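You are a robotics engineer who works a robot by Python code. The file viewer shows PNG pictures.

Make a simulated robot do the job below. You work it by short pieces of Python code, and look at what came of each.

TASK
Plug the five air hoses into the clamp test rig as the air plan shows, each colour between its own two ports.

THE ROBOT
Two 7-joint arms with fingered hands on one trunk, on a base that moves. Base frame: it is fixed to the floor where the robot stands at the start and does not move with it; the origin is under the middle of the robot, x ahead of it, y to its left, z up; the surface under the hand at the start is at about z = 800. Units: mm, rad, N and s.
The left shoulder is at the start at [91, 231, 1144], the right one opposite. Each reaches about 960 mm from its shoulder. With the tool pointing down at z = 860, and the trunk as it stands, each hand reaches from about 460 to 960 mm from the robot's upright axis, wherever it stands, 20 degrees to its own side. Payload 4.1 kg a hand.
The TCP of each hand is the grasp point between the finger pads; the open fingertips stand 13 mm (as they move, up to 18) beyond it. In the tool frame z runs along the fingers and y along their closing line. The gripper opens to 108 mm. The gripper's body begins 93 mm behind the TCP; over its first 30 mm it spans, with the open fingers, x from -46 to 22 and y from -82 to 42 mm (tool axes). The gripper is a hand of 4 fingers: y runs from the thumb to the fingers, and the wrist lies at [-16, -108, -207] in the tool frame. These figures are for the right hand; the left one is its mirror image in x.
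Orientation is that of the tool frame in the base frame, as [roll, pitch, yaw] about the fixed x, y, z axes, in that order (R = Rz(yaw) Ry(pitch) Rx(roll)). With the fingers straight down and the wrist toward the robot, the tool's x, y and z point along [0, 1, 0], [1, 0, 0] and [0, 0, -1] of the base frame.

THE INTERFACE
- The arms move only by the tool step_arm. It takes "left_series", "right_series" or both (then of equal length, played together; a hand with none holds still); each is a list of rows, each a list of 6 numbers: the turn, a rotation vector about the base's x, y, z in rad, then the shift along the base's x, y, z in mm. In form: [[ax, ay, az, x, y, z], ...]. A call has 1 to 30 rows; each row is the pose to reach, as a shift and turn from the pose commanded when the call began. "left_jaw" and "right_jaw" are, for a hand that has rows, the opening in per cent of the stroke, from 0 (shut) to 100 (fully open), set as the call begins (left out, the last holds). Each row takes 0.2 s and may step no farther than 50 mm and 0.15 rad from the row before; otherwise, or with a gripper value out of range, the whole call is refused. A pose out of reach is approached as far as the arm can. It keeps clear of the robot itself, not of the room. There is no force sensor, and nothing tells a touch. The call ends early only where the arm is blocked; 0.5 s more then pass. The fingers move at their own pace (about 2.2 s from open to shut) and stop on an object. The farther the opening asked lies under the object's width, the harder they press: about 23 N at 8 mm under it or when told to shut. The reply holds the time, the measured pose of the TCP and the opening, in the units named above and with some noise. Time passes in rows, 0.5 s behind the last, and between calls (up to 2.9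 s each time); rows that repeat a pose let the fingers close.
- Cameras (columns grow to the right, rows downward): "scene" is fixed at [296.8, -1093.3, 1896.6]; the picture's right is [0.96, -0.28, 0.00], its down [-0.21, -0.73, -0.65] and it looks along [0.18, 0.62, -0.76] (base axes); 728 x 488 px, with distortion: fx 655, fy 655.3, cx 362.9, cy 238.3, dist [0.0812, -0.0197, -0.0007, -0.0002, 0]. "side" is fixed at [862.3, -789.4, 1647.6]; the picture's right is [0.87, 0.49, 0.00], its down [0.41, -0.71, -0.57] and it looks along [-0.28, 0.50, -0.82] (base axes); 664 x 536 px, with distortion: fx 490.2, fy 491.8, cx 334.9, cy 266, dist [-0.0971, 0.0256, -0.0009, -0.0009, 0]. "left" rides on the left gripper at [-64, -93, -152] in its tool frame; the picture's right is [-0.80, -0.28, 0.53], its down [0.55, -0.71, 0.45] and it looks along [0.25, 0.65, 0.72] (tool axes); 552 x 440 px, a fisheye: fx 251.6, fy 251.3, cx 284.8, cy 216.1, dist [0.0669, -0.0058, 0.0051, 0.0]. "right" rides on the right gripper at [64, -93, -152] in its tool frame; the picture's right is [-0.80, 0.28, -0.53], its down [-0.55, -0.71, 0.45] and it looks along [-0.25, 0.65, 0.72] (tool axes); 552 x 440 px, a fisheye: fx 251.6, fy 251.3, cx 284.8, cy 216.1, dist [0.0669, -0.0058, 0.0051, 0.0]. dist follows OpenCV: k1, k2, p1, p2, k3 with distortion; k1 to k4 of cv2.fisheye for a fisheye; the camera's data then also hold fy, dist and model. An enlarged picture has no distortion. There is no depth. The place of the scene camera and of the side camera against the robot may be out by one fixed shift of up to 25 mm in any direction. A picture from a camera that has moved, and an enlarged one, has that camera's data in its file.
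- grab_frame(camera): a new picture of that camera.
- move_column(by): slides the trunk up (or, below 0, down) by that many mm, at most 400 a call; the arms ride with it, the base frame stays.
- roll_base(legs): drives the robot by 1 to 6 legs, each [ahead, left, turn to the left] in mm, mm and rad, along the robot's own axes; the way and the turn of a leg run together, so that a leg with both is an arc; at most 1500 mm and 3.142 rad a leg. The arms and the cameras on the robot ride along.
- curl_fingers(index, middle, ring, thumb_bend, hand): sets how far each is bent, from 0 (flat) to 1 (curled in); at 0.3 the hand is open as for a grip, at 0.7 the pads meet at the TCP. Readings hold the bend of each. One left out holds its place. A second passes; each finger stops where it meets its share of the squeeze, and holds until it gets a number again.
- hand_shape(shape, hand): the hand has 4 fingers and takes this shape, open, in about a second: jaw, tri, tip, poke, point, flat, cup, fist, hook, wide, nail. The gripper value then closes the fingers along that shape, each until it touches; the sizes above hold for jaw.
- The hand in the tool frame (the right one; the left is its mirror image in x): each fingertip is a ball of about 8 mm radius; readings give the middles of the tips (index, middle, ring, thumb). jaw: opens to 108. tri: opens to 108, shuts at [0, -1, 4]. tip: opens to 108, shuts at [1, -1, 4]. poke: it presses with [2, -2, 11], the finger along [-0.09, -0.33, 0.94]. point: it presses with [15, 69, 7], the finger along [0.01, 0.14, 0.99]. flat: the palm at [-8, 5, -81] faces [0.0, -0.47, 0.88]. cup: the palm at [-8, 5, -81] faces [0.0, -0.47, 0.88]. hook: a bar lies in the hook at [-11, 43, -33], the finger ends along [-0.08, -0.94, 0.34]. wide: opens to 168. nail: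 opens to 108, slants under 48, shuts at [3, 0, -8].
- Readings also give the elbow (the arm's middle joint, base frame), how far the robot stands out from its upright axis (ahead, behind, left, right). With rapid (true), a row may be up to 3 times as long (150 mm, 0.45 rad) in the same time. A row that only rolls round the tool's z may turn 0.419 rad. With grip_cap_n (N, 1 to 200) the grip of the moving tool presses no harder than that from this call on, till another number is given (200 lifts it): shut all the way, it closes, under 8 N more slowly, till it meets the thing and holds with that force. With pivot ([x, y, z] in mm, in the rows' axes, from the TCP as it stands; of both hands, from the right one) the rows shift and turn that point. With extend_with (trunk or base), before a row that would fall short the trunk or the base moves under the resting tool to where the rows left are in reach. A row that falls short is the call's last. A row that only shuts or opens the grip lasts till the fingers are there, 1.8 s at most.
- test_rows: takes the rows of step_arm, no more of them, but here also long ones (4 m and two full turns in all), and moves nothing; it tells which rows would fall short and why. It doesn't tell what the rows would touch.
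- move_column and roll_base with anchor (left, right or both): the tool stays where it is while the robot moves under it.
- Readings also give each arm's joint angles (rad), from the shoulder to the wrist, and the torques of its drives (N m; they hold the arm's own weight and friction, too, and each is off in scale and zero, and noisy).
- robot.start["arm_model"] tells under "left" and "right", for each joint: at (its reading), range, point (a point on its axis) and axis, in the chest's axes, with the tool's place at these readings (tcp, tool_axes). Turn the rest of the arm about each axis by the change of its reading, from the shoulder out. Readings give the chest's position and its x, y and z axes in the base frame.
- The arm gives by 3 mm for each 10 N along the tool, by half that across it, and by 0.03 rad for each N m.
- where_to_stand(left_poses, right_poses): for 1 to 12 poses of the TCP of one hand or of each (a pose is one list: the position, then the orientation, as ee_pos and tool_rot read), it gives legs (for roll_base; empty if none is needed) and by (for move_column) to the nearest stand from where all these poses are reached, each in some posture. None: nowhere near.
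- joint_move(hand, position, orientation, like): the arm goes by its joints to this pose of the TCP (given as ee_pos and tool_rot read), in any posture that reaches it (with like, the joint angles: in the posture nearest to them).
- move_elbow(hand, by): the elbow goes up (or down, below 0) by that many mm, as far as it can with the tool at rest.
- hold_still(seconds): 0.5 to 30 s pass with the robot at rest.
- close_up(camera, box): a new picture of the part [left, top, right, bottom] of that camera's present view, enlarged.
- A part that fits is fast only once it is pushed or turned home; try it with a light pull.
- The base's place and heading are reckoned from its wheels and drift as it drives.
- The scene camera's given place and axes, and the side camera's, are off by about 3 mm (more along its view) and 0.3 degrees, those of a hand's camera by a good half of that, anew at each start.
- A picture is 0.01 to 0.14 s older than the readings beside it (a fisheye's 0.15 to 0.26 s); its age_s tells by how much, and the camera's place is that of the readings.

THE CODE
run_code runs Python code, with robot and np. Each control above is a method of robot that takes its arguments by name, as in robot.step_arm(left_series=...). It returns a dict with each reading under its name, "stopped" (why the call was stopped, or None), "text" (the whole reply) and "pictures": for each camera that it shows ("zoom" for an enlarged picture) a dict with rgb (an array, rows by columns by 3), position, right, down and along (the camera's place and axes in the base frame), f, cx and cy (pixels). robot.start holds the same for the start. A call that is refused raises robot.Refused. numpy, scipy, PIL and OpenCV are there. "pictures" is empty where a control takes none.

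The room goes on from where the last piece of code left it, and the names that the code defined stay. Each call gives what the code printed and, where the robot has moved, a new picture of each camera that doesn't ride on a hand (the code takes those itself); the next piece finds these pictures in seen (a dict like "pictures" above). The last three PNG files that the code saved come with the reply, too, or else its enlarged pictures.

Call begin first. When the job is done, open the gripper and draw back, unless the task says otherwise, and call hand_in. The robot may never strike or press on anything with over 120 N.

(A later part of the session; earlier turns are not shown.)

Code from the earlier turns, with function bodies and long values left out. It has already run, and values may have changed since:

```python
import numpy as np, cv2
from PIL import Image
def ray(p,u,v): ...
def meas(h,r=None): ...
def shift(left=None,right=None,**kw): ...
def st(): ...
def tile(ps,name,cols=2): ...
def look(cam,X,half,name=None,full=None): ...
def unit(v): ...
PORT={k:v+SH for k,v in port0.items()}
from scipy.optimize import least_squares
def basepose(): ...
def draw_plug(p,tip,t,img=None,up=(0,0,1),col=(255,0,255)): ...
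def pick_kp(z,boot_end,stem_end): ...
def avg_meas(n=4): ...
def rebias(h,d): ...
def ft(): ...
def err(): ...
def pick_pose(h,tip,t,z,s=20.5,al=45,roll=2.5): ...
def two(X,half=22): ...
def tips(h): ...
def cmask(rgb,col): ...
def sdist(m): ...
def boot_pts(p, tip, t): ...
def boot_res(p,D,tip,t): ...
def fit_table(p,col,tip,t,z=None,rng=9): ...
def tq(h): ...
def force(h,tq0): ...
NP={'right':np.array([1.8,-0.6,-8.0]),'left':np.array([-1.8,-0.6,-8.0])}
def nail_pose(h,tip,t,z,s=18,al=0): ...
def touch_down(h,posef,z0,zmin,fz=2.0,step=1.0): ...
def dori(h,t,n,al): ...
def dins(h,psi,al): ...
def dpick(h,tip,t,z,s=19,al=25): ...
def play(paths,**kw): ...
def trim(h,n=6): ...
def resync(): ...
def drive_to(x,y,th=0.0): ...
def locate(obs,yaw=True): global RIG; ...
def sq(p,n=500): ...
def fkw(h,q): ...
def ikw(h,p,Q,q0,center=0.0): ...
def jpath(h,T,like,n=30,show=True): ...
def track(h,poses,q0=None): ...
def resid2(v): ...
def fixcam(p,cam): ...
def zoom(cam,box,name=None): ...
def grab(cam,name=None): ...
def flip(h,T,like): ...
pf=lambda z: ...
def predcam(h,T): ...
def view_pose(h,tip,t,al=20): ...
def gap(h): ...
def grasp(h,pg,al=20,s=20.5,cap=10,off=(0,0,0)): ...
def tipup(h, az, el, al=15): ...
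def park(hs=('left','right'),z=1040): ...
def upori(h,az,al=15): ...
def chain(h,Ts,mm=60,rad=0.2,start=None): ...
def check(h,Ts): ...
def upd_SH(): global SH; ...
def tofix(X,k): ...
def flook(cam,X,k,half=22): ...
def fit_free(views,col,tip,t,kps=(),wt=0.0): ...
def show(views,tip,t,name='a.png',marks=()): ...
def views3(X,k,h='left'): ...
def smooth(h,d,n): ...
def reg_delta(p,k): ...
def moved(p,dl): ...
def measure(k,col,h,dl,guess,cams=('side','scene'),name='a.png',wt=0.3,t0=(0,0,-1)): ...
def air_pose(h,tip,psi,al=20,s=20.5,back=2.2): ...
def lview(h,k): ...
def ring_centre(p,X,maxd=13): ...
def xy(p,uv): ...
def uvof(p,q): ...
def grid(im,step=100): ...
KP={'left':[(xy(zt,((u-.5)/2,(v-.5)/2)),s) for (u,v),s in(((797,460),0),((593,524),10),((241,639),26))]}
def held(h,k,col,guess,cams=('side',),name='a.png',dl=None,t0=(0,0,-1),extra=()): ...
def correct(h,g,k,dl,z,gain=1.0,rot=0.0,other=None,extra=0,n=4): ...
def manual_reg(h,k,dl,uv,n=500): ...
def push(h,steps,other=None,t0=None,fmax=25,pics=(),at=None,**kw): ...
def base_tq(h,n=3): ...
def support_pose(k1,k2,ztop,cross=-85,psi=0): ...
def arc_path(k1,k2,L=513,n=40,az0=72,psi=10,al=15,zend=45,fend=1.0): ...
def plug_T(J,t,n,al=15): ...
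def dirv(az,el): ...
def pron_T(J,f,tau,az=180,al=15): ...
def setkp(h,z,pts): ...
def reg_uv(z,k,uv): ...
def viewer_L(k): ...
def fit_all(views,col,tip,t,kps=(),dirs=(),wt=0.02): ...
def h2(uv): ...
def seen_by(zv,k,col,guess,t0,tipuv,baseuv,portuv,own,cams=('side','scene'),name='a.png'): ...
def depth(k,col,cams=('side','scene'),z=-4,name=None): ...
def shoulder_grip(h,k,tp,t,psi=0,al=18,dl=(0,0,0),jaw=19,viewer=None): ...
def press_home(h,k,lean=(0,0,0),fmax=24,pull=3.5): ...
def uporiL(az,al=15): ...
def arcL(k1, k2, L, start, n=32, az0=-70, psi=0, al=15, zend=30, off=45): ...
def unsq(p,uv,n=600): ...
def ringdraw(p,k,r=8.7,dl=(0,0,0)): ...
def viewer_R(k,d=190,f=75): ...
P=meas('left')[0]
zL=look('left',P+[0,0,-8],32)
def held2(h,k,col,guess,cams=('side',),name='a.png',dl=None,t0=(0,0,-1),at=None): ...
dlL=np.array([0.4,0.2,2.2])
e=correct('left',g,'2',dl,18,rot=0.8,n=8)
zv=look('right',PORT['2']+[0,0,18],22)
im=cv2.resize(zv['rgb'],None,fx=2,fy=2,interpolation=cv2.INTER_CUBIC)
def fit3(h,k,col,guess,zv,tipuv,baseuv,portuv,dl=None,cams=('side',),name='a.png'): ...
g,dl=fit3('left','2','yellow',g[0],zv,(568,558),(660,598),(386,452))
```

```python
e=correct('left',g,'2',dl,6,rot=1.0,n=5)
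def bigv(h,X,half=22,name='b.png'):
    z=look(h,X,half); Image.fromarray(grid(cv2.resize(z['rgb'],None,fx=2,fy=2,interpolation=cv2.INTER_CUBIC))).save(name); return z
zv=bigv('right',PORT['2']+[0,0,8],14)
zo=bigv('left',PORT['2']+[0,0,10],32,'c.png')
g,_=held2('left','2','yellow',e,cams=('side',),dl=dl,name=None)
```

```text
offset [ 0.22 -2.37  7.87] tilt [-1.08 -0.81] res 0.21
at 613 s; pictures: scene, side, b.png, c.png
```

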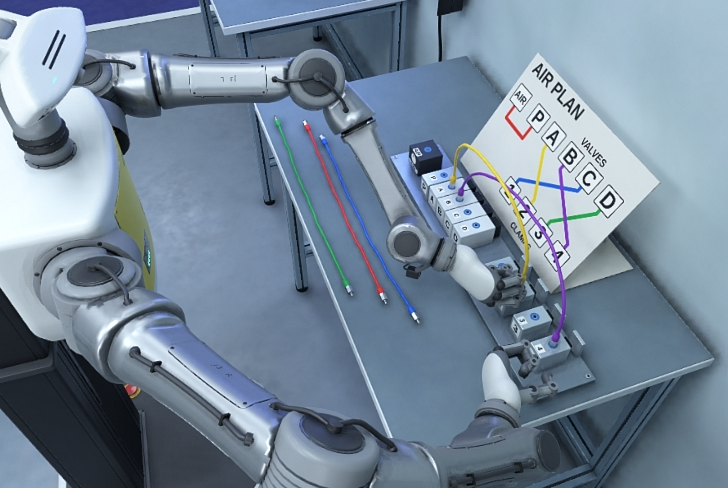

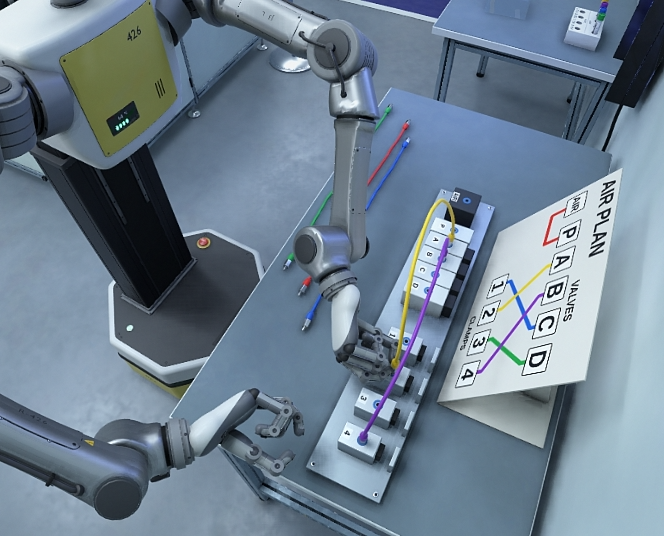

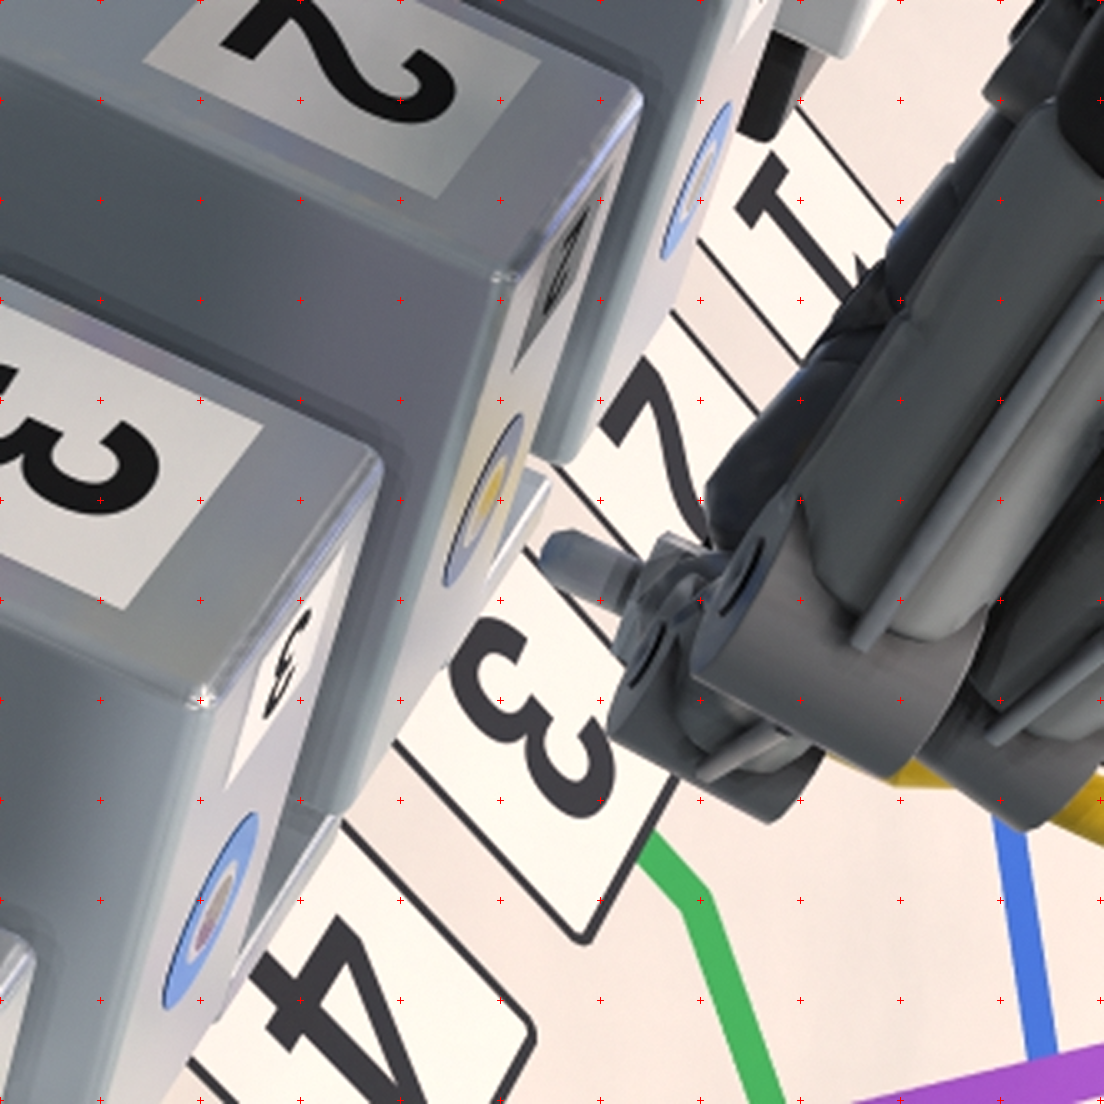

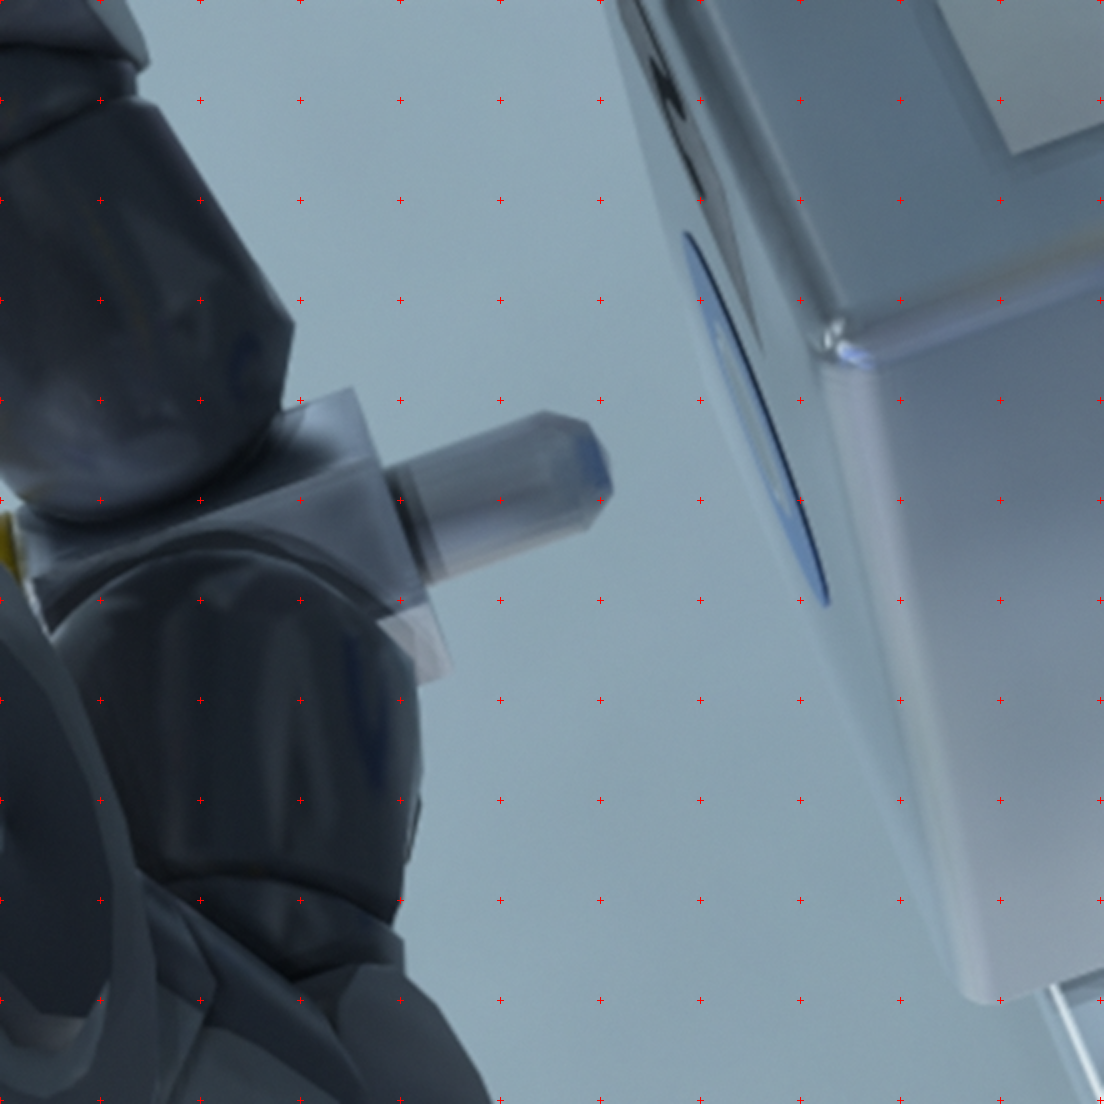

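```python
def fit4(k,col,guess,zo,o_tip,o_base,o_port,zv,v_tip,v_base,v_port,cams=('side',),name=None):
    do=reg_uv(zo,k,o_port); dv=reg_uv(zv,k,v_port); a=moved(zo,do); b=moved(zv,dv)
    V=[flook(c,np.array(guess)+[0,0,20],k) for c in cams]
    g=fit_all(V,col,np.array(guess,float),(0,0,-1),kps=[(a,h2(o_tip),0.3),(a,h2(o_base),10),(b,h2(v_tip),0.3),(b,h2(v_base),10)],dirs=[(a,h2(o_tip),h2(o_base))])
    print('do',do,'dv',dv,'offset',g[0]-PORT[k],'tilt',np.degrees(g[1][:2]),'res',round(g[2],2))
    if name: show(V+[a,b],*g[:2],name=name,marks=[PORT[k]])
    return g,do
g,dl=fit4('2','yellow',g[0],zo,(601,457),(402,528),(757,419),zv,(543,552),(634,593),(484,500),name='a.png')
```

```text
do [0.72 1.49 0.24] dv [ 1.6  -1.17 -0.69] offset [ 1.41 -1.46  6.47] tilt [ 0.97 -0.4 ] res 0.22
at 613 s; pictures: a.png
```

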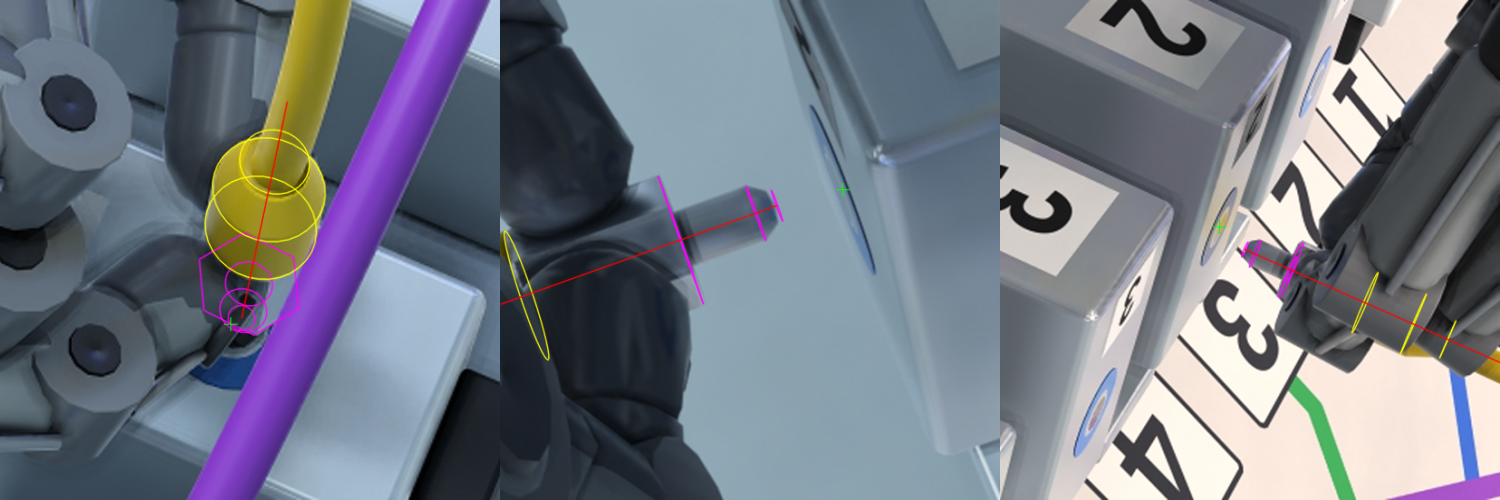

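```python
e=correct('left',g,'2',dl,3.5,gain=0.9,rot=0.5,n=3)
T0=base_tq('left',3)
ims=[sq(look('right',PORT['2']+[0,0,8],22))]
ims+=push('left',[2.5,2,2,2,1.5,1.5],t0=T0,fmax=7.5,pics=(0,2,4,5),at=PORT['2']+[0,0,8])
ims.append(sq(look('right',PORT['2']+[0,0,8],22)))
tile(ims,'a.png',3)
tp,t,V=depth('2','yellow',cams=('side',))
```

```text
2.5 F [ 1.3 -0.7 -0.7] lag [-0.4  1.1  0.8] tips [-2.5, 10.6, -7.3] [-2.7, -11.1, -9.0]
4.5 F [ 3.  -2.6 -0.5] lag [-0.2 -0.5  0.7] tips [-2.5, 10.6, -7.3] [-2.7, -11.1, -9.0]
6.5 F [-0.3 -0.2  3.2] lag [-0.5  0.8  2. ] tips [-2.5, 10.6, -7.3] [-2.7, -11.1, -9.0]
8.5 F [ 1.2 -1.6  5.4] lag [-0.8  0.1  0.9] tips [-2.5, 10.6, -7.3] [-1.8, -10.3, -9.4]
10.0 F [ 4.2 -3.9  4.4] lag [0.1 0.6 2.5] tips [-2.5, 10.6, -7.3] [-1.8, -10.3, -9.4]
11.5 F [ 0.9 -1.   7.8] lag [0.1 0.6 3.5] tips [-2.5, 10.6, -7.3] [-1.8, -10.3, -9.4]
tip z -2.7 tilt [ 1.7 -0.8] res 0.23
at 621 s; pictures: scene, side, a.png
```

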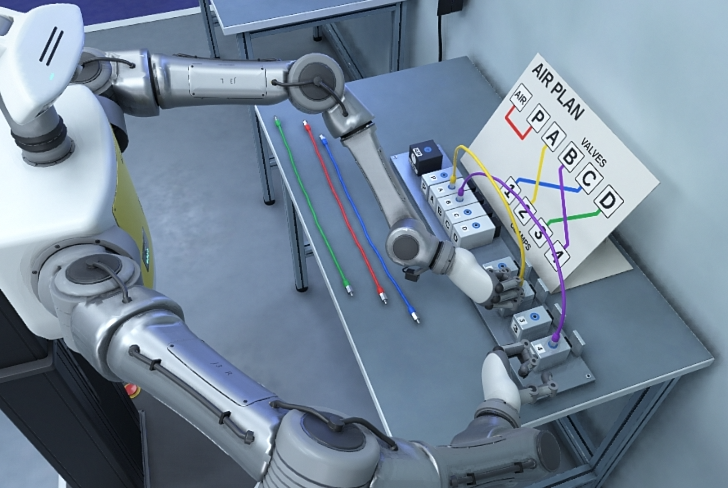

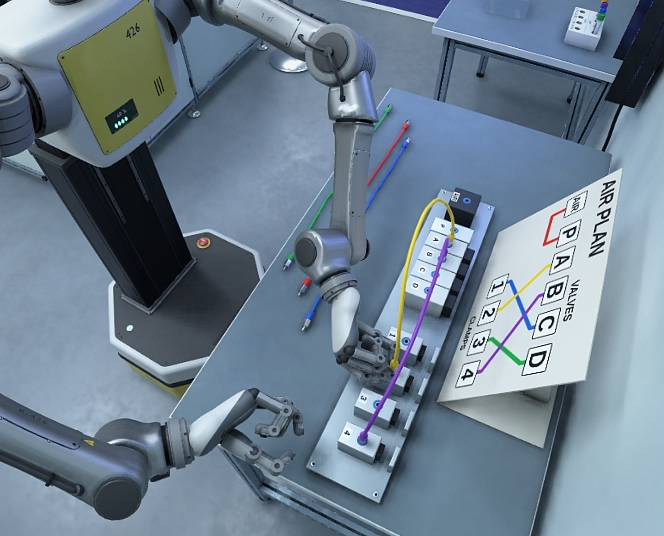

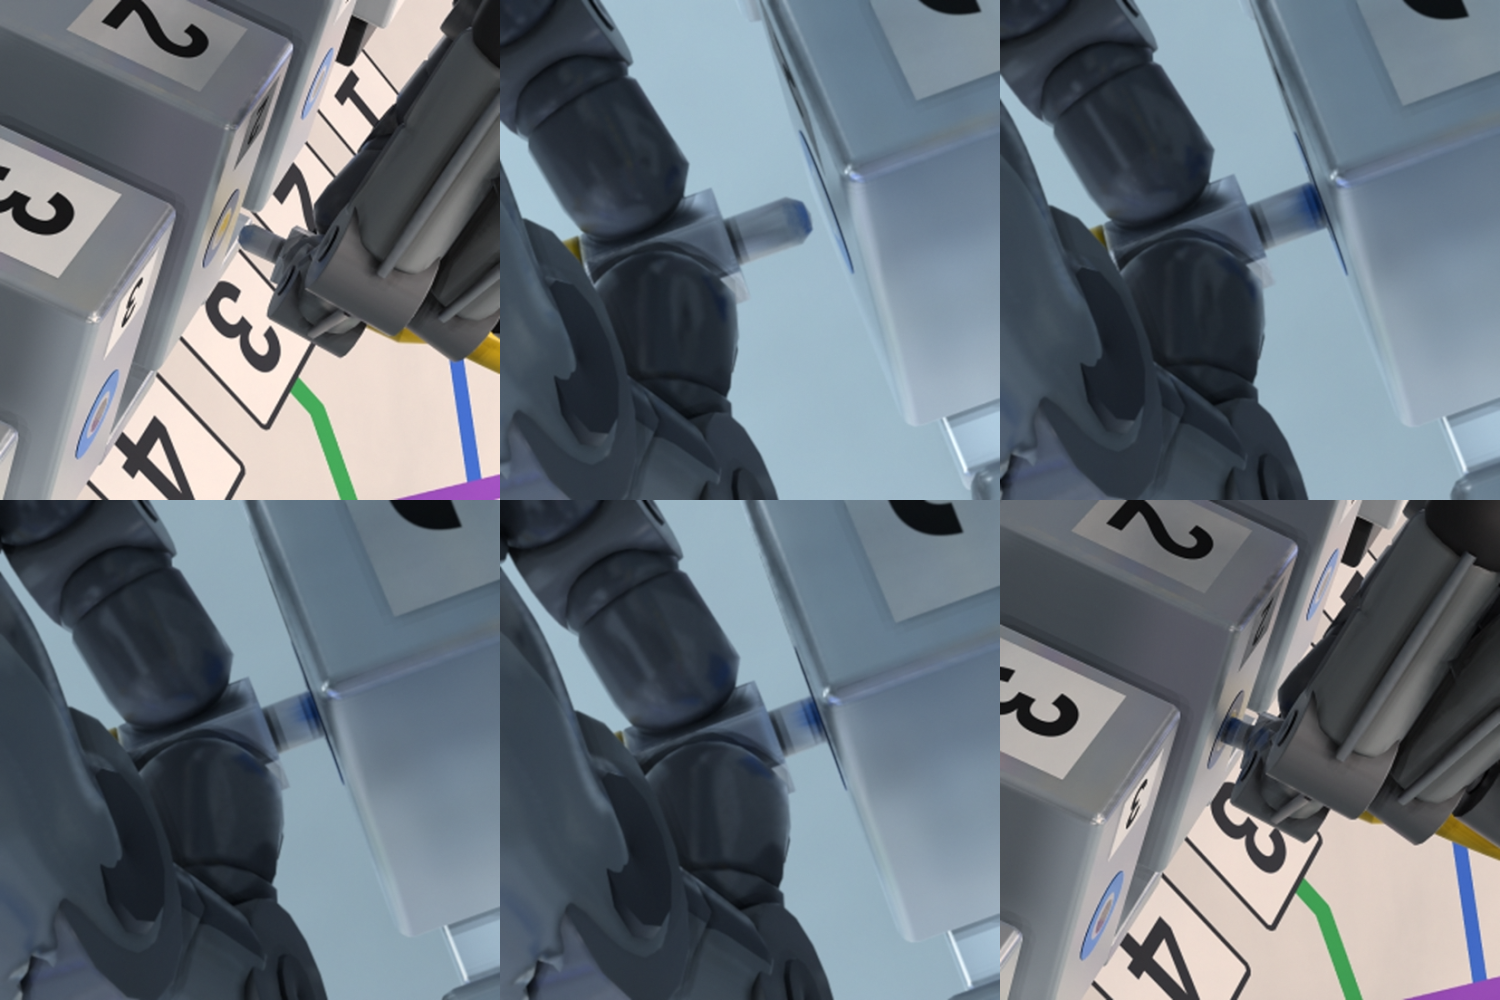

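```python
ims=push('left',[1.5,1.5,1.5],t0=T0,fmax=10.5,pics=(0,1,2),at=PORT['2']+[0,0,8])
ims.append(sq(look('right',PORT['2']+[0,0,8],22)))
tile(ims,'a.png',2)
tp,t,V=depth('2','yellow',cams=('side',)); print(gap('left'))
```

```text
1.5 F [ 0.8 -0.7  8.6] lag [ 1.1 -0.5  3.3] tips [-3.2, 9.9, -8.1] [-1.8, -10.3, -9.4]
3.0 F [ 1.5 -0.7  8.8] lag [ 0.3 -0.3  3.5] tips [-3.2, 9.9, -8.1] [-1.8, -10.3, -9.4]
4.5 F [ 2.3 -1.5  6.5] lag [ 0.7 -0.4  3.5] tips [-3.2, 9.9, -8.1] [-1.8, -10.3, -9.4]
tip z -5.6 tilt [ 3.1 -2.4] res 0.27
20.200000000000003
at 623 s; pictures: scene, side, a.png
```

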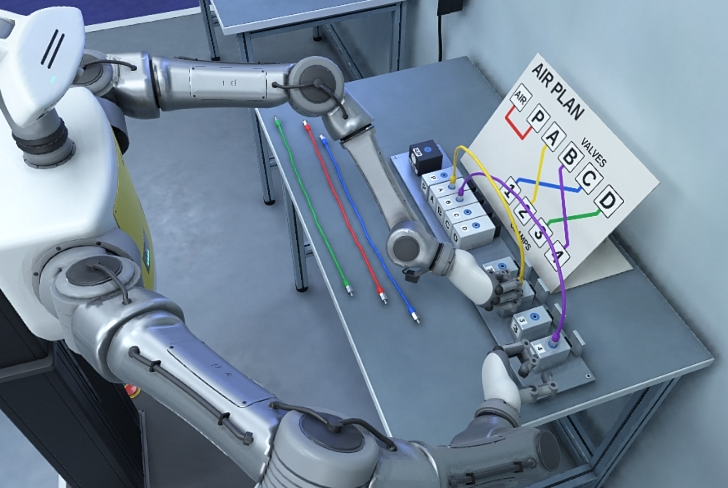

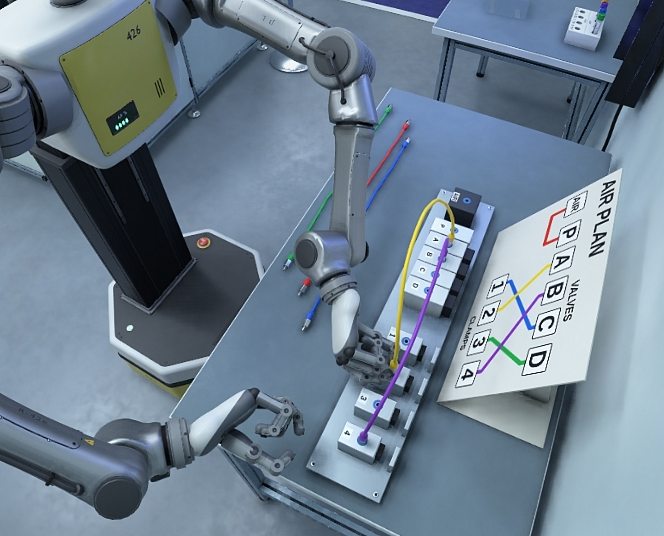

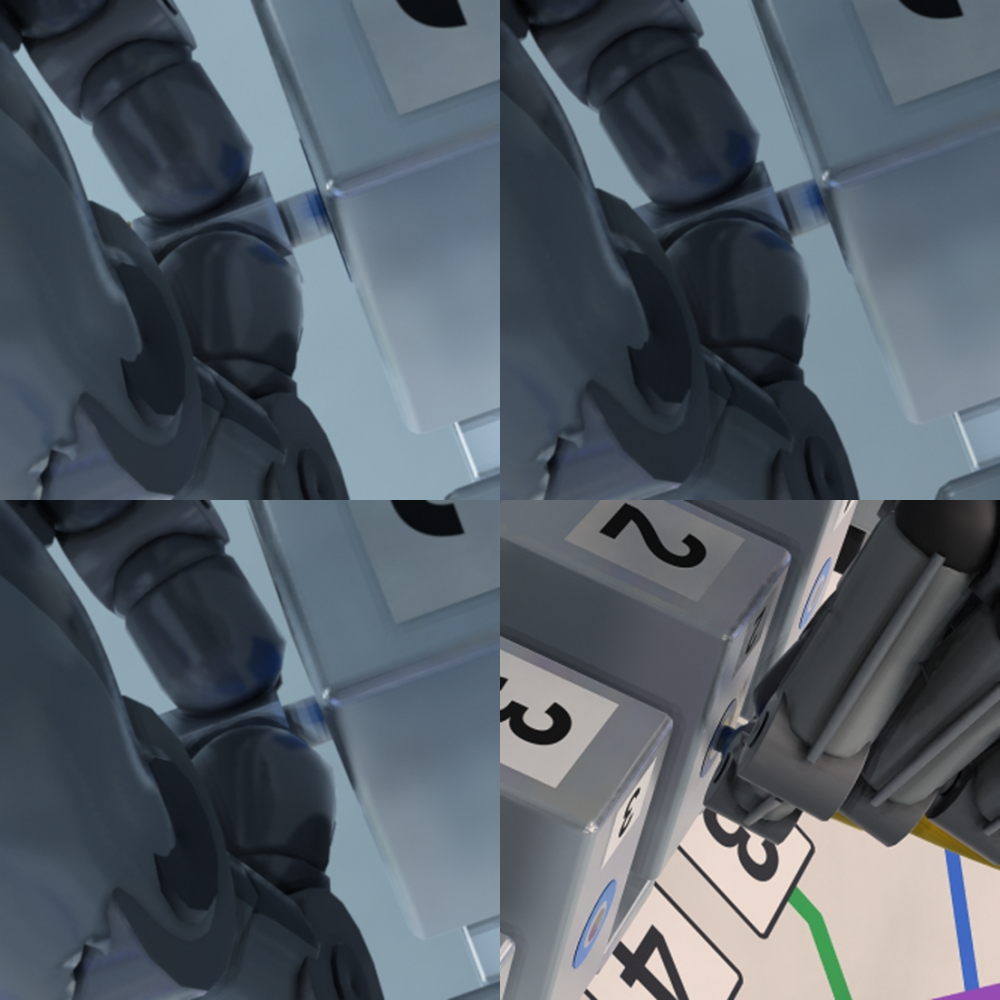

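```python
shift(left=[0.4,0,3.5]); print(force('left',T0))
shift(left=[0,0,0],left_jaw=19,hold=3); print(gap('left'))
a=sq(look('left',PORT['2']+[0,0,12],40))
tp,t,V=depth('2','yellow',z=-5,cams=('side',))
ims,top=shoulder_grip('left','2',tp,t,psi=0,al=18,dl=(0.5,0.8,1.0),jaw=20)
tile([a]+ims+[sq(look('right',top,22))],'a.png',2); st()
```

```text
[ 2.99 -2.71  1.6 ]
36.8
tip z -6.7 tilt [ 4.2 -4.6] res 0.35
left [ 784.  -472.6  904.2] err [-0.34  1.05  0.22] rot err deg [ 0.04  0.1  -0.13] w 21.2 q [1.62, 0.251, -2.1, 1.269, -0.284, -0.716, 1.127] elb [478.4, -114.3, 1171.0]
right [ 716.4 -669.4  934.1] err [ 0.95  0.53 -1.1 ] rot err deg [-0.41  0.1   0.1 ] w 21.9 q [1.482, 1.368, -2.044, 1.457, -2.283, -0.707, 2.531] elb [302.0, -851.2, 1241.4]
base [7.5, -300.2, -0.006] chest [12.2, -301.7, 1161.1] t 628.4
at 628 s; pictures: scene, side, a.png
```

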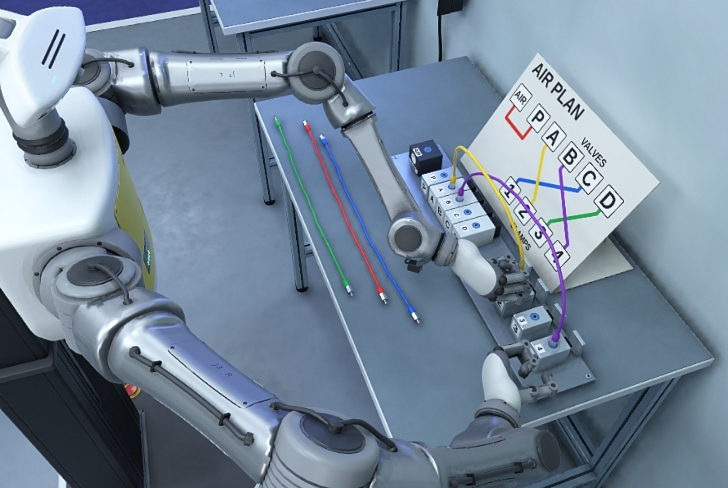

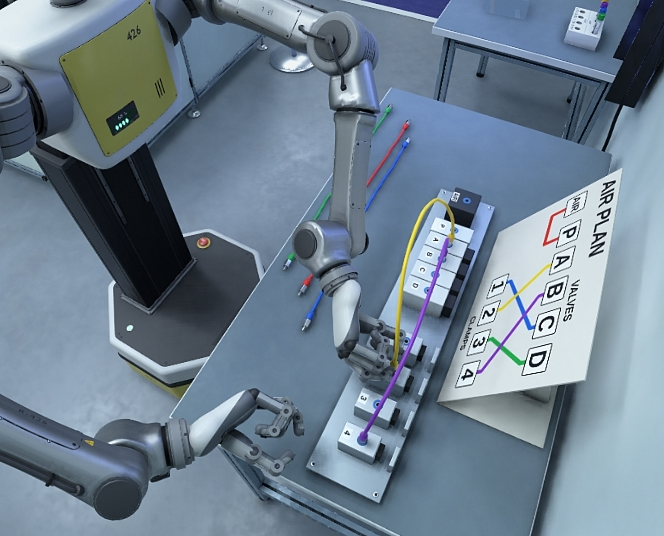

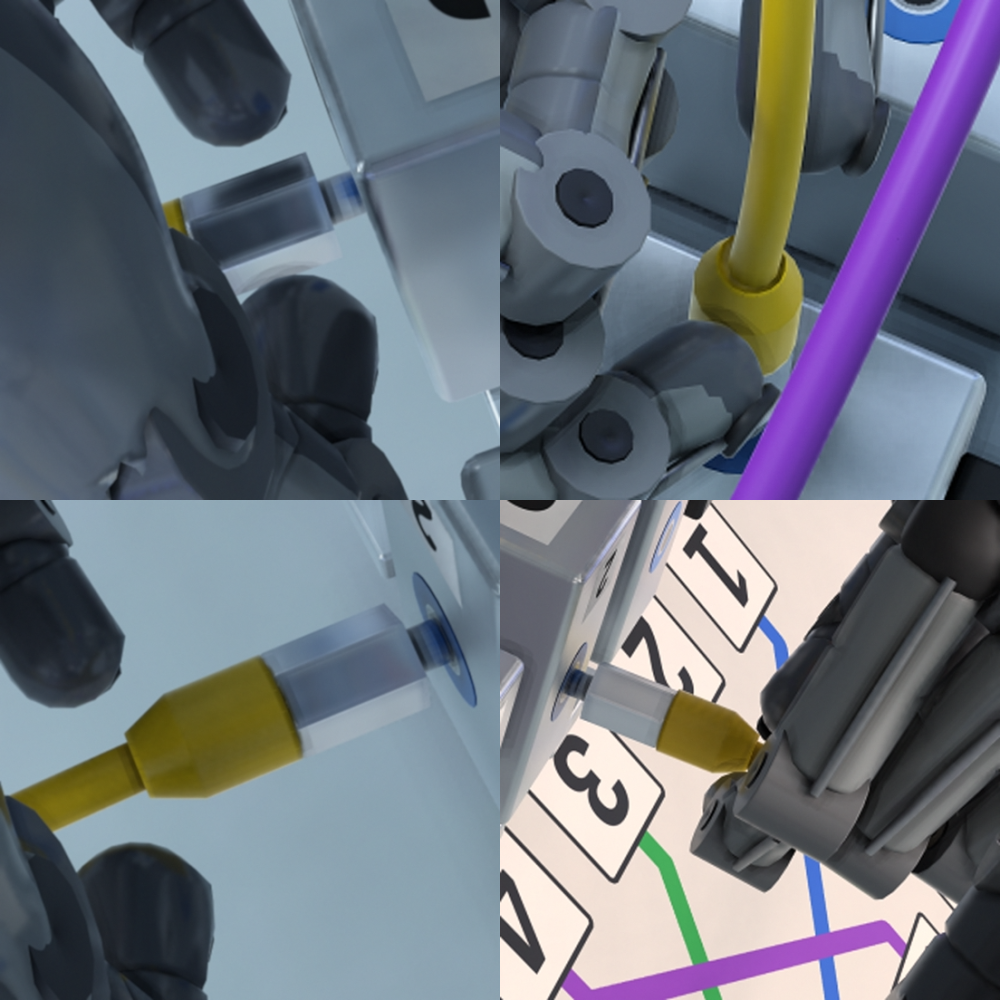

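```python
shift(left=[0,0,2.2])
ims=press_home('left','2',lean=(1,-1.5,0))
ims.append(sq(look('right',PORT['2']+[0,0,15],22),400))
tile(ims,'a.png',3)
```

```text
closed 16.4 [ 0.5 -1.2 -1.4]
push [np.float64(3.6), np.float64(6.0), np.float64(10.9), np.float64(12.9), np.float64(11.2), np.float64(15.8), np.float64(17.9), np.float64(18.2), np.float64(18.6), np.float64(20.2), np.float64(20.9), np.float64(19.8)] [-1.6 -2.2 19.8] 19.4
pull [np.float64(1.4), np.float64(2.6), np.float64(1.5), np.float64(-1.0), np.float64(-3.8)]
again [-4.4 -1.4 18.9]
at 651 s; pictures: scene, side, a.png
```

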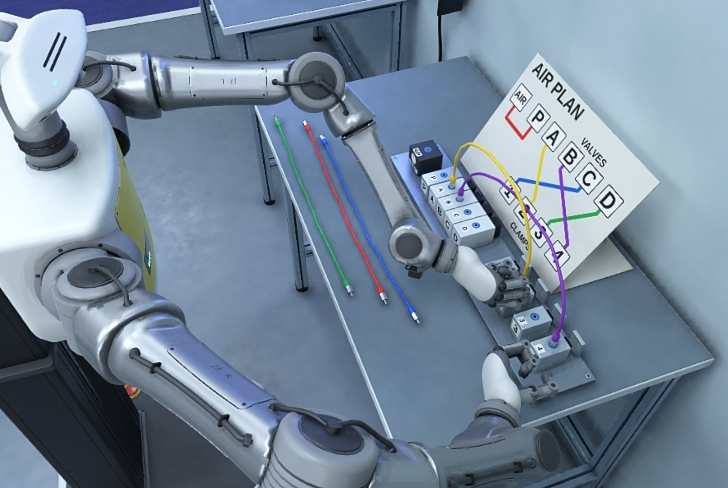

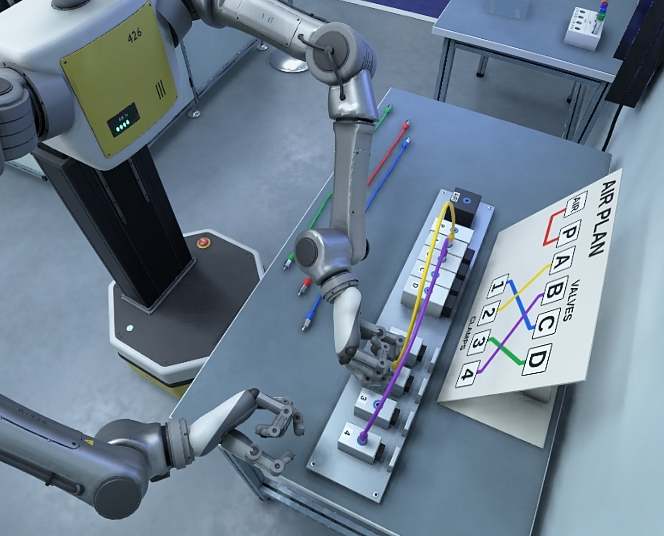

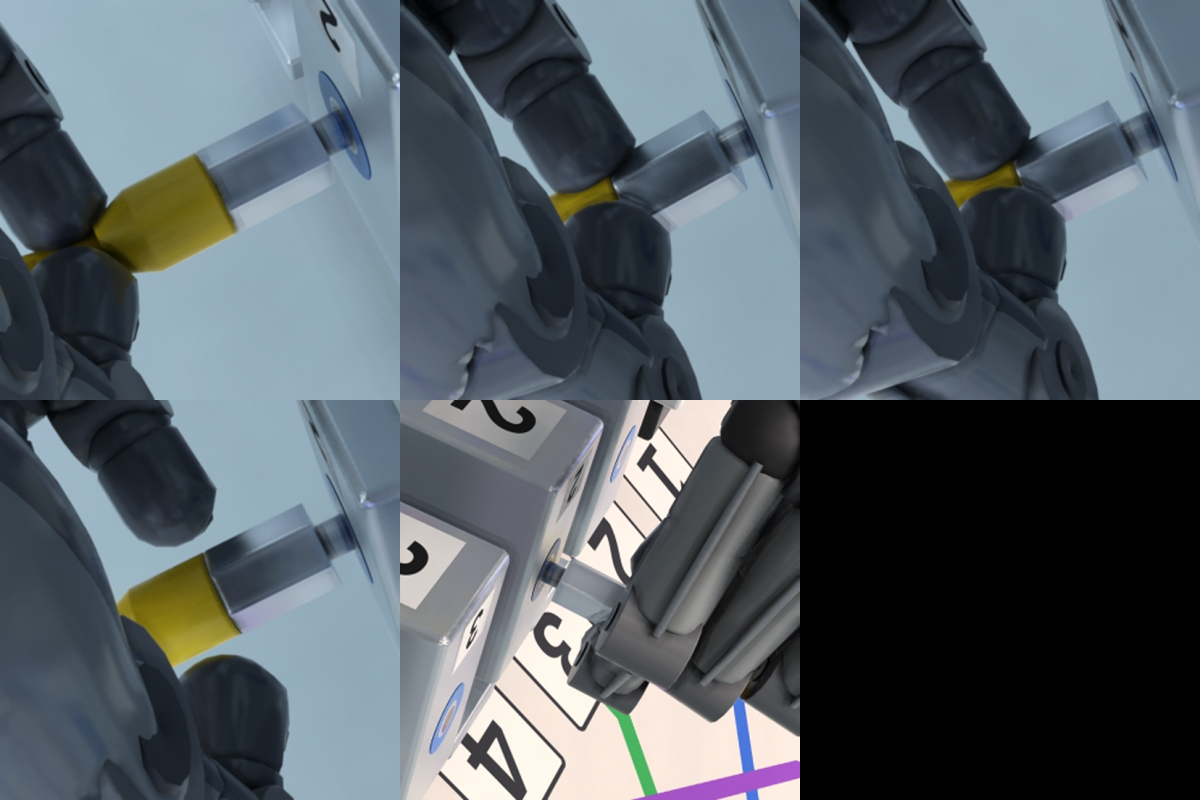

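```python
st()
shift(left=[-3,0,18],mm=6,hold=1)
zv=bigv('right',PORT['2']+[0,0,20],22)
zo=bigv('left',PORT['2']+[0,0,20],36,'c.png')
tp,t,V=depth('2','yellow',z=-5,cams=('side',)); show(V+[flook('scene',PORT['2']+[0,0,24],'2')],tp,t,'a.png')
```

```text
left [ 785.4 -473.7  885.5] err [ 0.06  1.45 -0.19] rot err deg [-0.03  0.03 -0.02] w 20.8 q [1.59, 0.23, -2.105, 1.225, -0.309, -0.709, 1.143] elb [481.7, -118.4, 1152.2]
right [ 716.1 -668.8  934. ] err [ 0.65  1.13 -1.2 ] rot err deg [-0.39  0.17  0.04] w 21.9 q [1.492, 1.374, -2.047, 1.463, -2.288, -0.702, 2.539] elb [300.9, -851.4, 1240.9]
base [7.5, -300.2, -0.006] chest [12.3, -300.8, 1156.4] t 650.8
tip z -3.5 tilt [ 0.4 -6.5] res 1.91
at 652 s; pictures: scene, side, b.png, c.png, a.png
```

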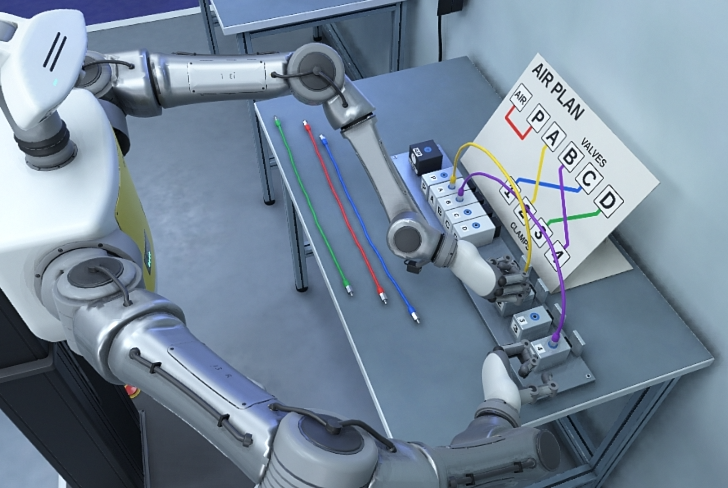

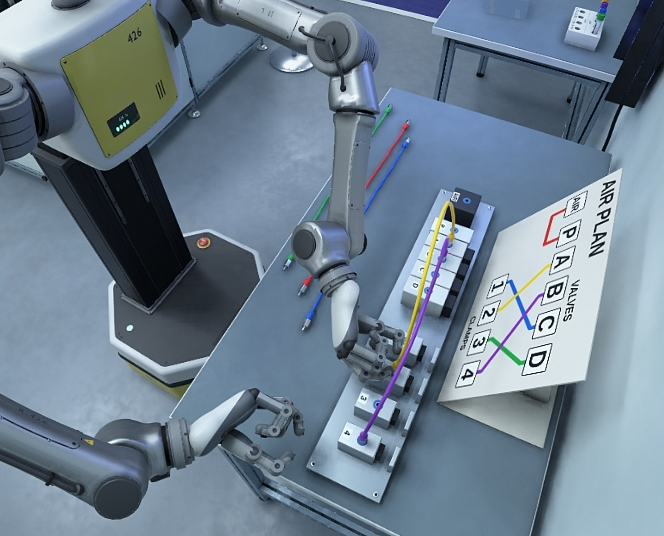

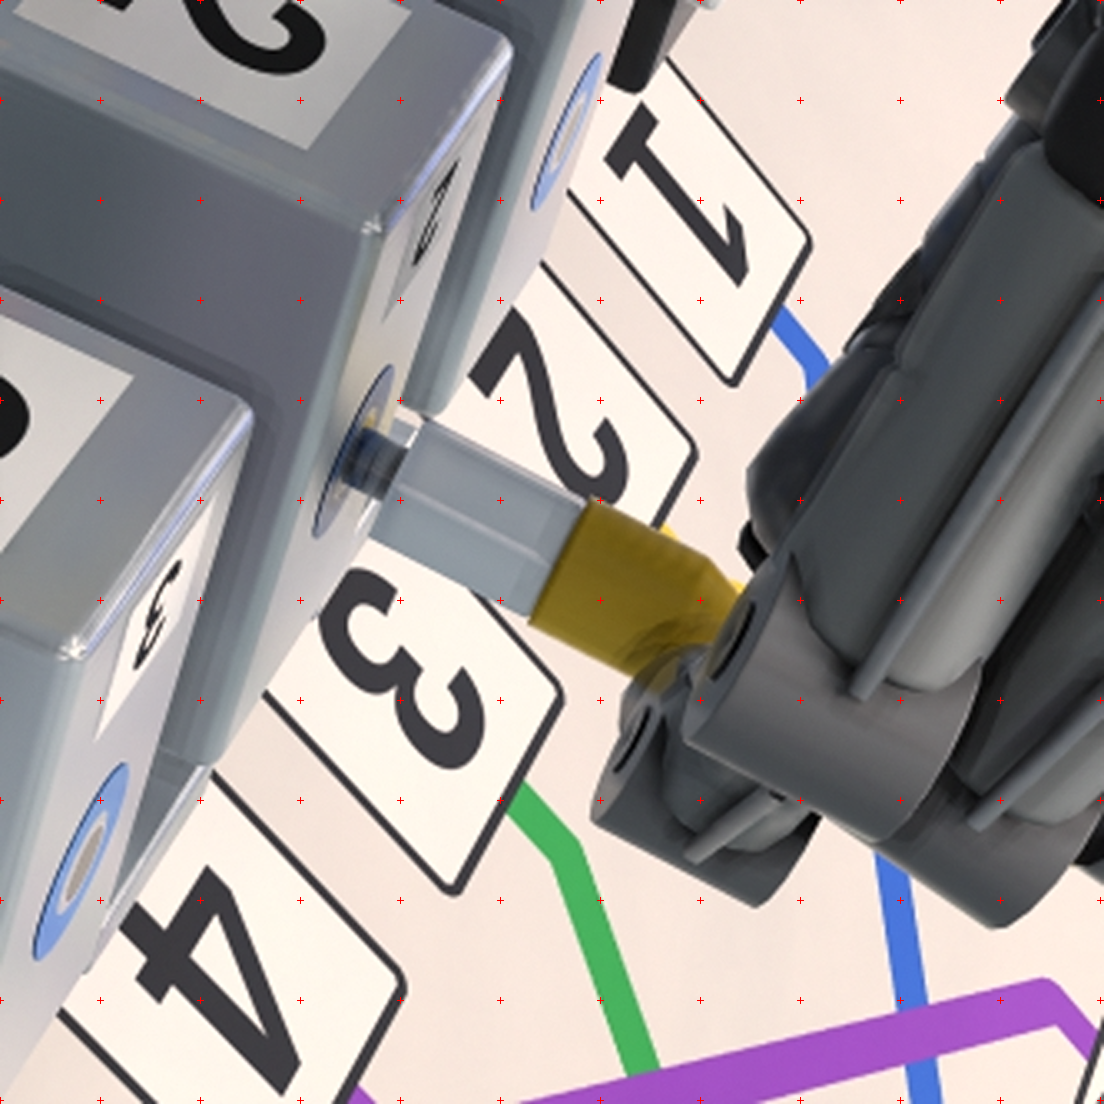

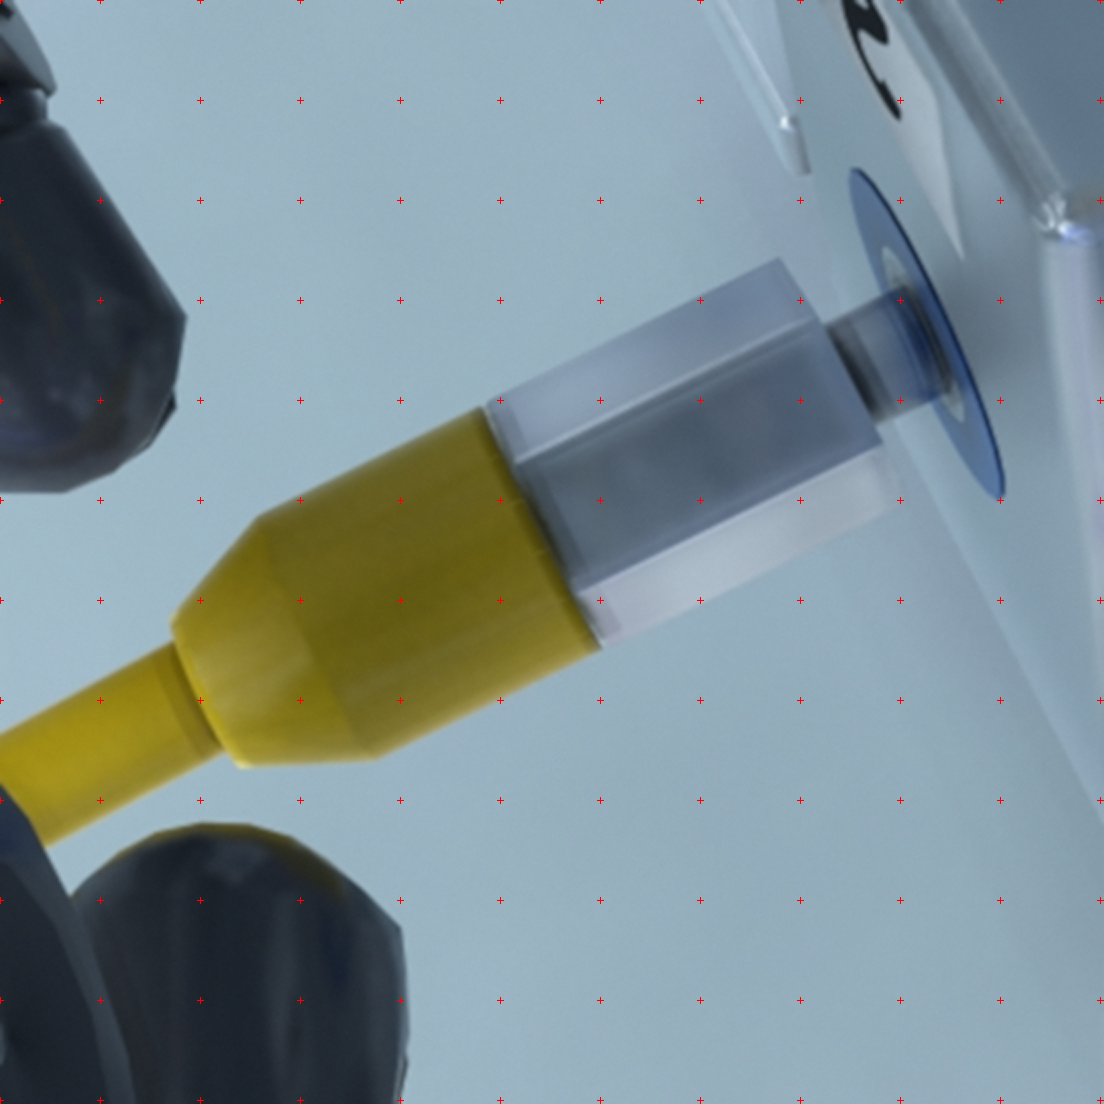

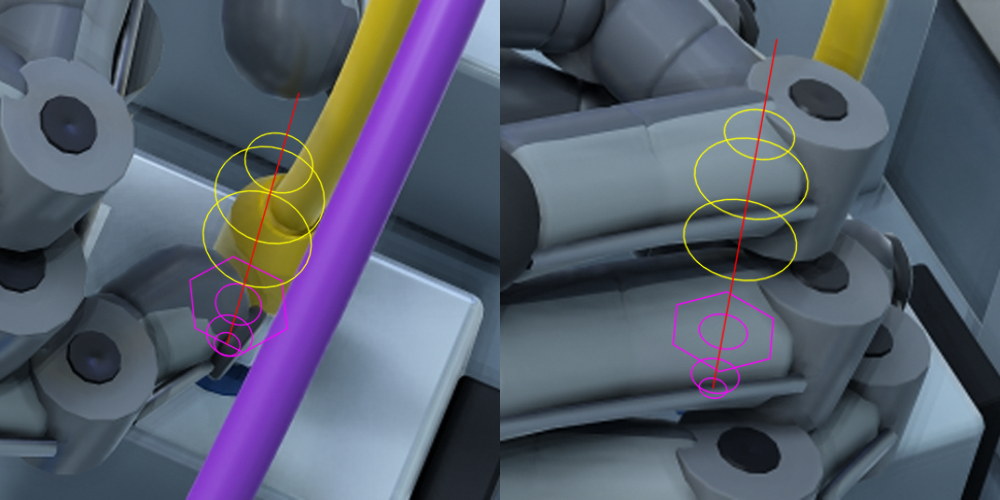

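```python
def fitpts(k,views):
    kps=[]
    for z,port,pts in views:
        a=moved(z,reg_uv(z,k,port)); kps+=[(a,h2(uv),s) for uv,s in pts]
    def mk(v): return PORT[k]+v[:3],unit([v[3]/30,v[4]/30,-1])
    def res(v):
        tp,t=mk(v); r=[]
        for p,uv,s in kps:
            o,d=ray(p,*uv); X=tp-t*s-o; r.append(X-d*(X@d))
        return np.concatenate(r)
    f=least_squares(res,np.zeros(5)); tp,t=mk(f.x); print('tip',tp-PORT[k],'tilt',np.degrees(t[:2]),'rms',np.sqrt(np.mean(f.fun**2)).round(2),'top',tp-t*44-PORT[k]); return tp,t
tp,t=fitpts('2',[(zv,(353,451),[((395,478),10),((561,560),26)]),(zo,(928,333),[((843,381),10),((542,528),26),((208,696),44)])])
P,Qm=meas('left'); print('pinch',P+reg_uv(zo,'2',(928,333))+Qm@NP['left']-PORT['2'],reg_uv(zo,'2',(928,333)))
```

```text
tip [ 0.36 -0.37 -5.14] tilt [-3.1  -3.07] rms 0.21 top [ 2.74  1.99 38.73]
pinch [-4.47  2.1  42.77] [1.09 1.74 1.61]
at 652 s; pictures: none, as the robot has not moved
```

```python
dlL=np.array([1.0,1.2,1.5])
P,Qm=meas('left'); c=P+dlL+Qm@NP['left']-PORT['2']
shift(left=np.array([1.5,0.7,44.8])-c,mm=3,hold=1)
T0=base_tq('left',4)
shift(left=[0,0,0],left_jaw=0,grip_cap_n=8,hold=4); shift(left=[0,0,0],grip_cap_n=200,hold=2); print(gap('left'),force('left',T0))
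zv=bigv('right',PORT['2']+[0,0,20],22)
zo=bigv('left',PORT['2']+[0,0,20],36,'c.png')
```

```text
17.3 [ 0.55 -1.4   1.77]
at 658 s; pictures: scene, side, b.png, c.png
```

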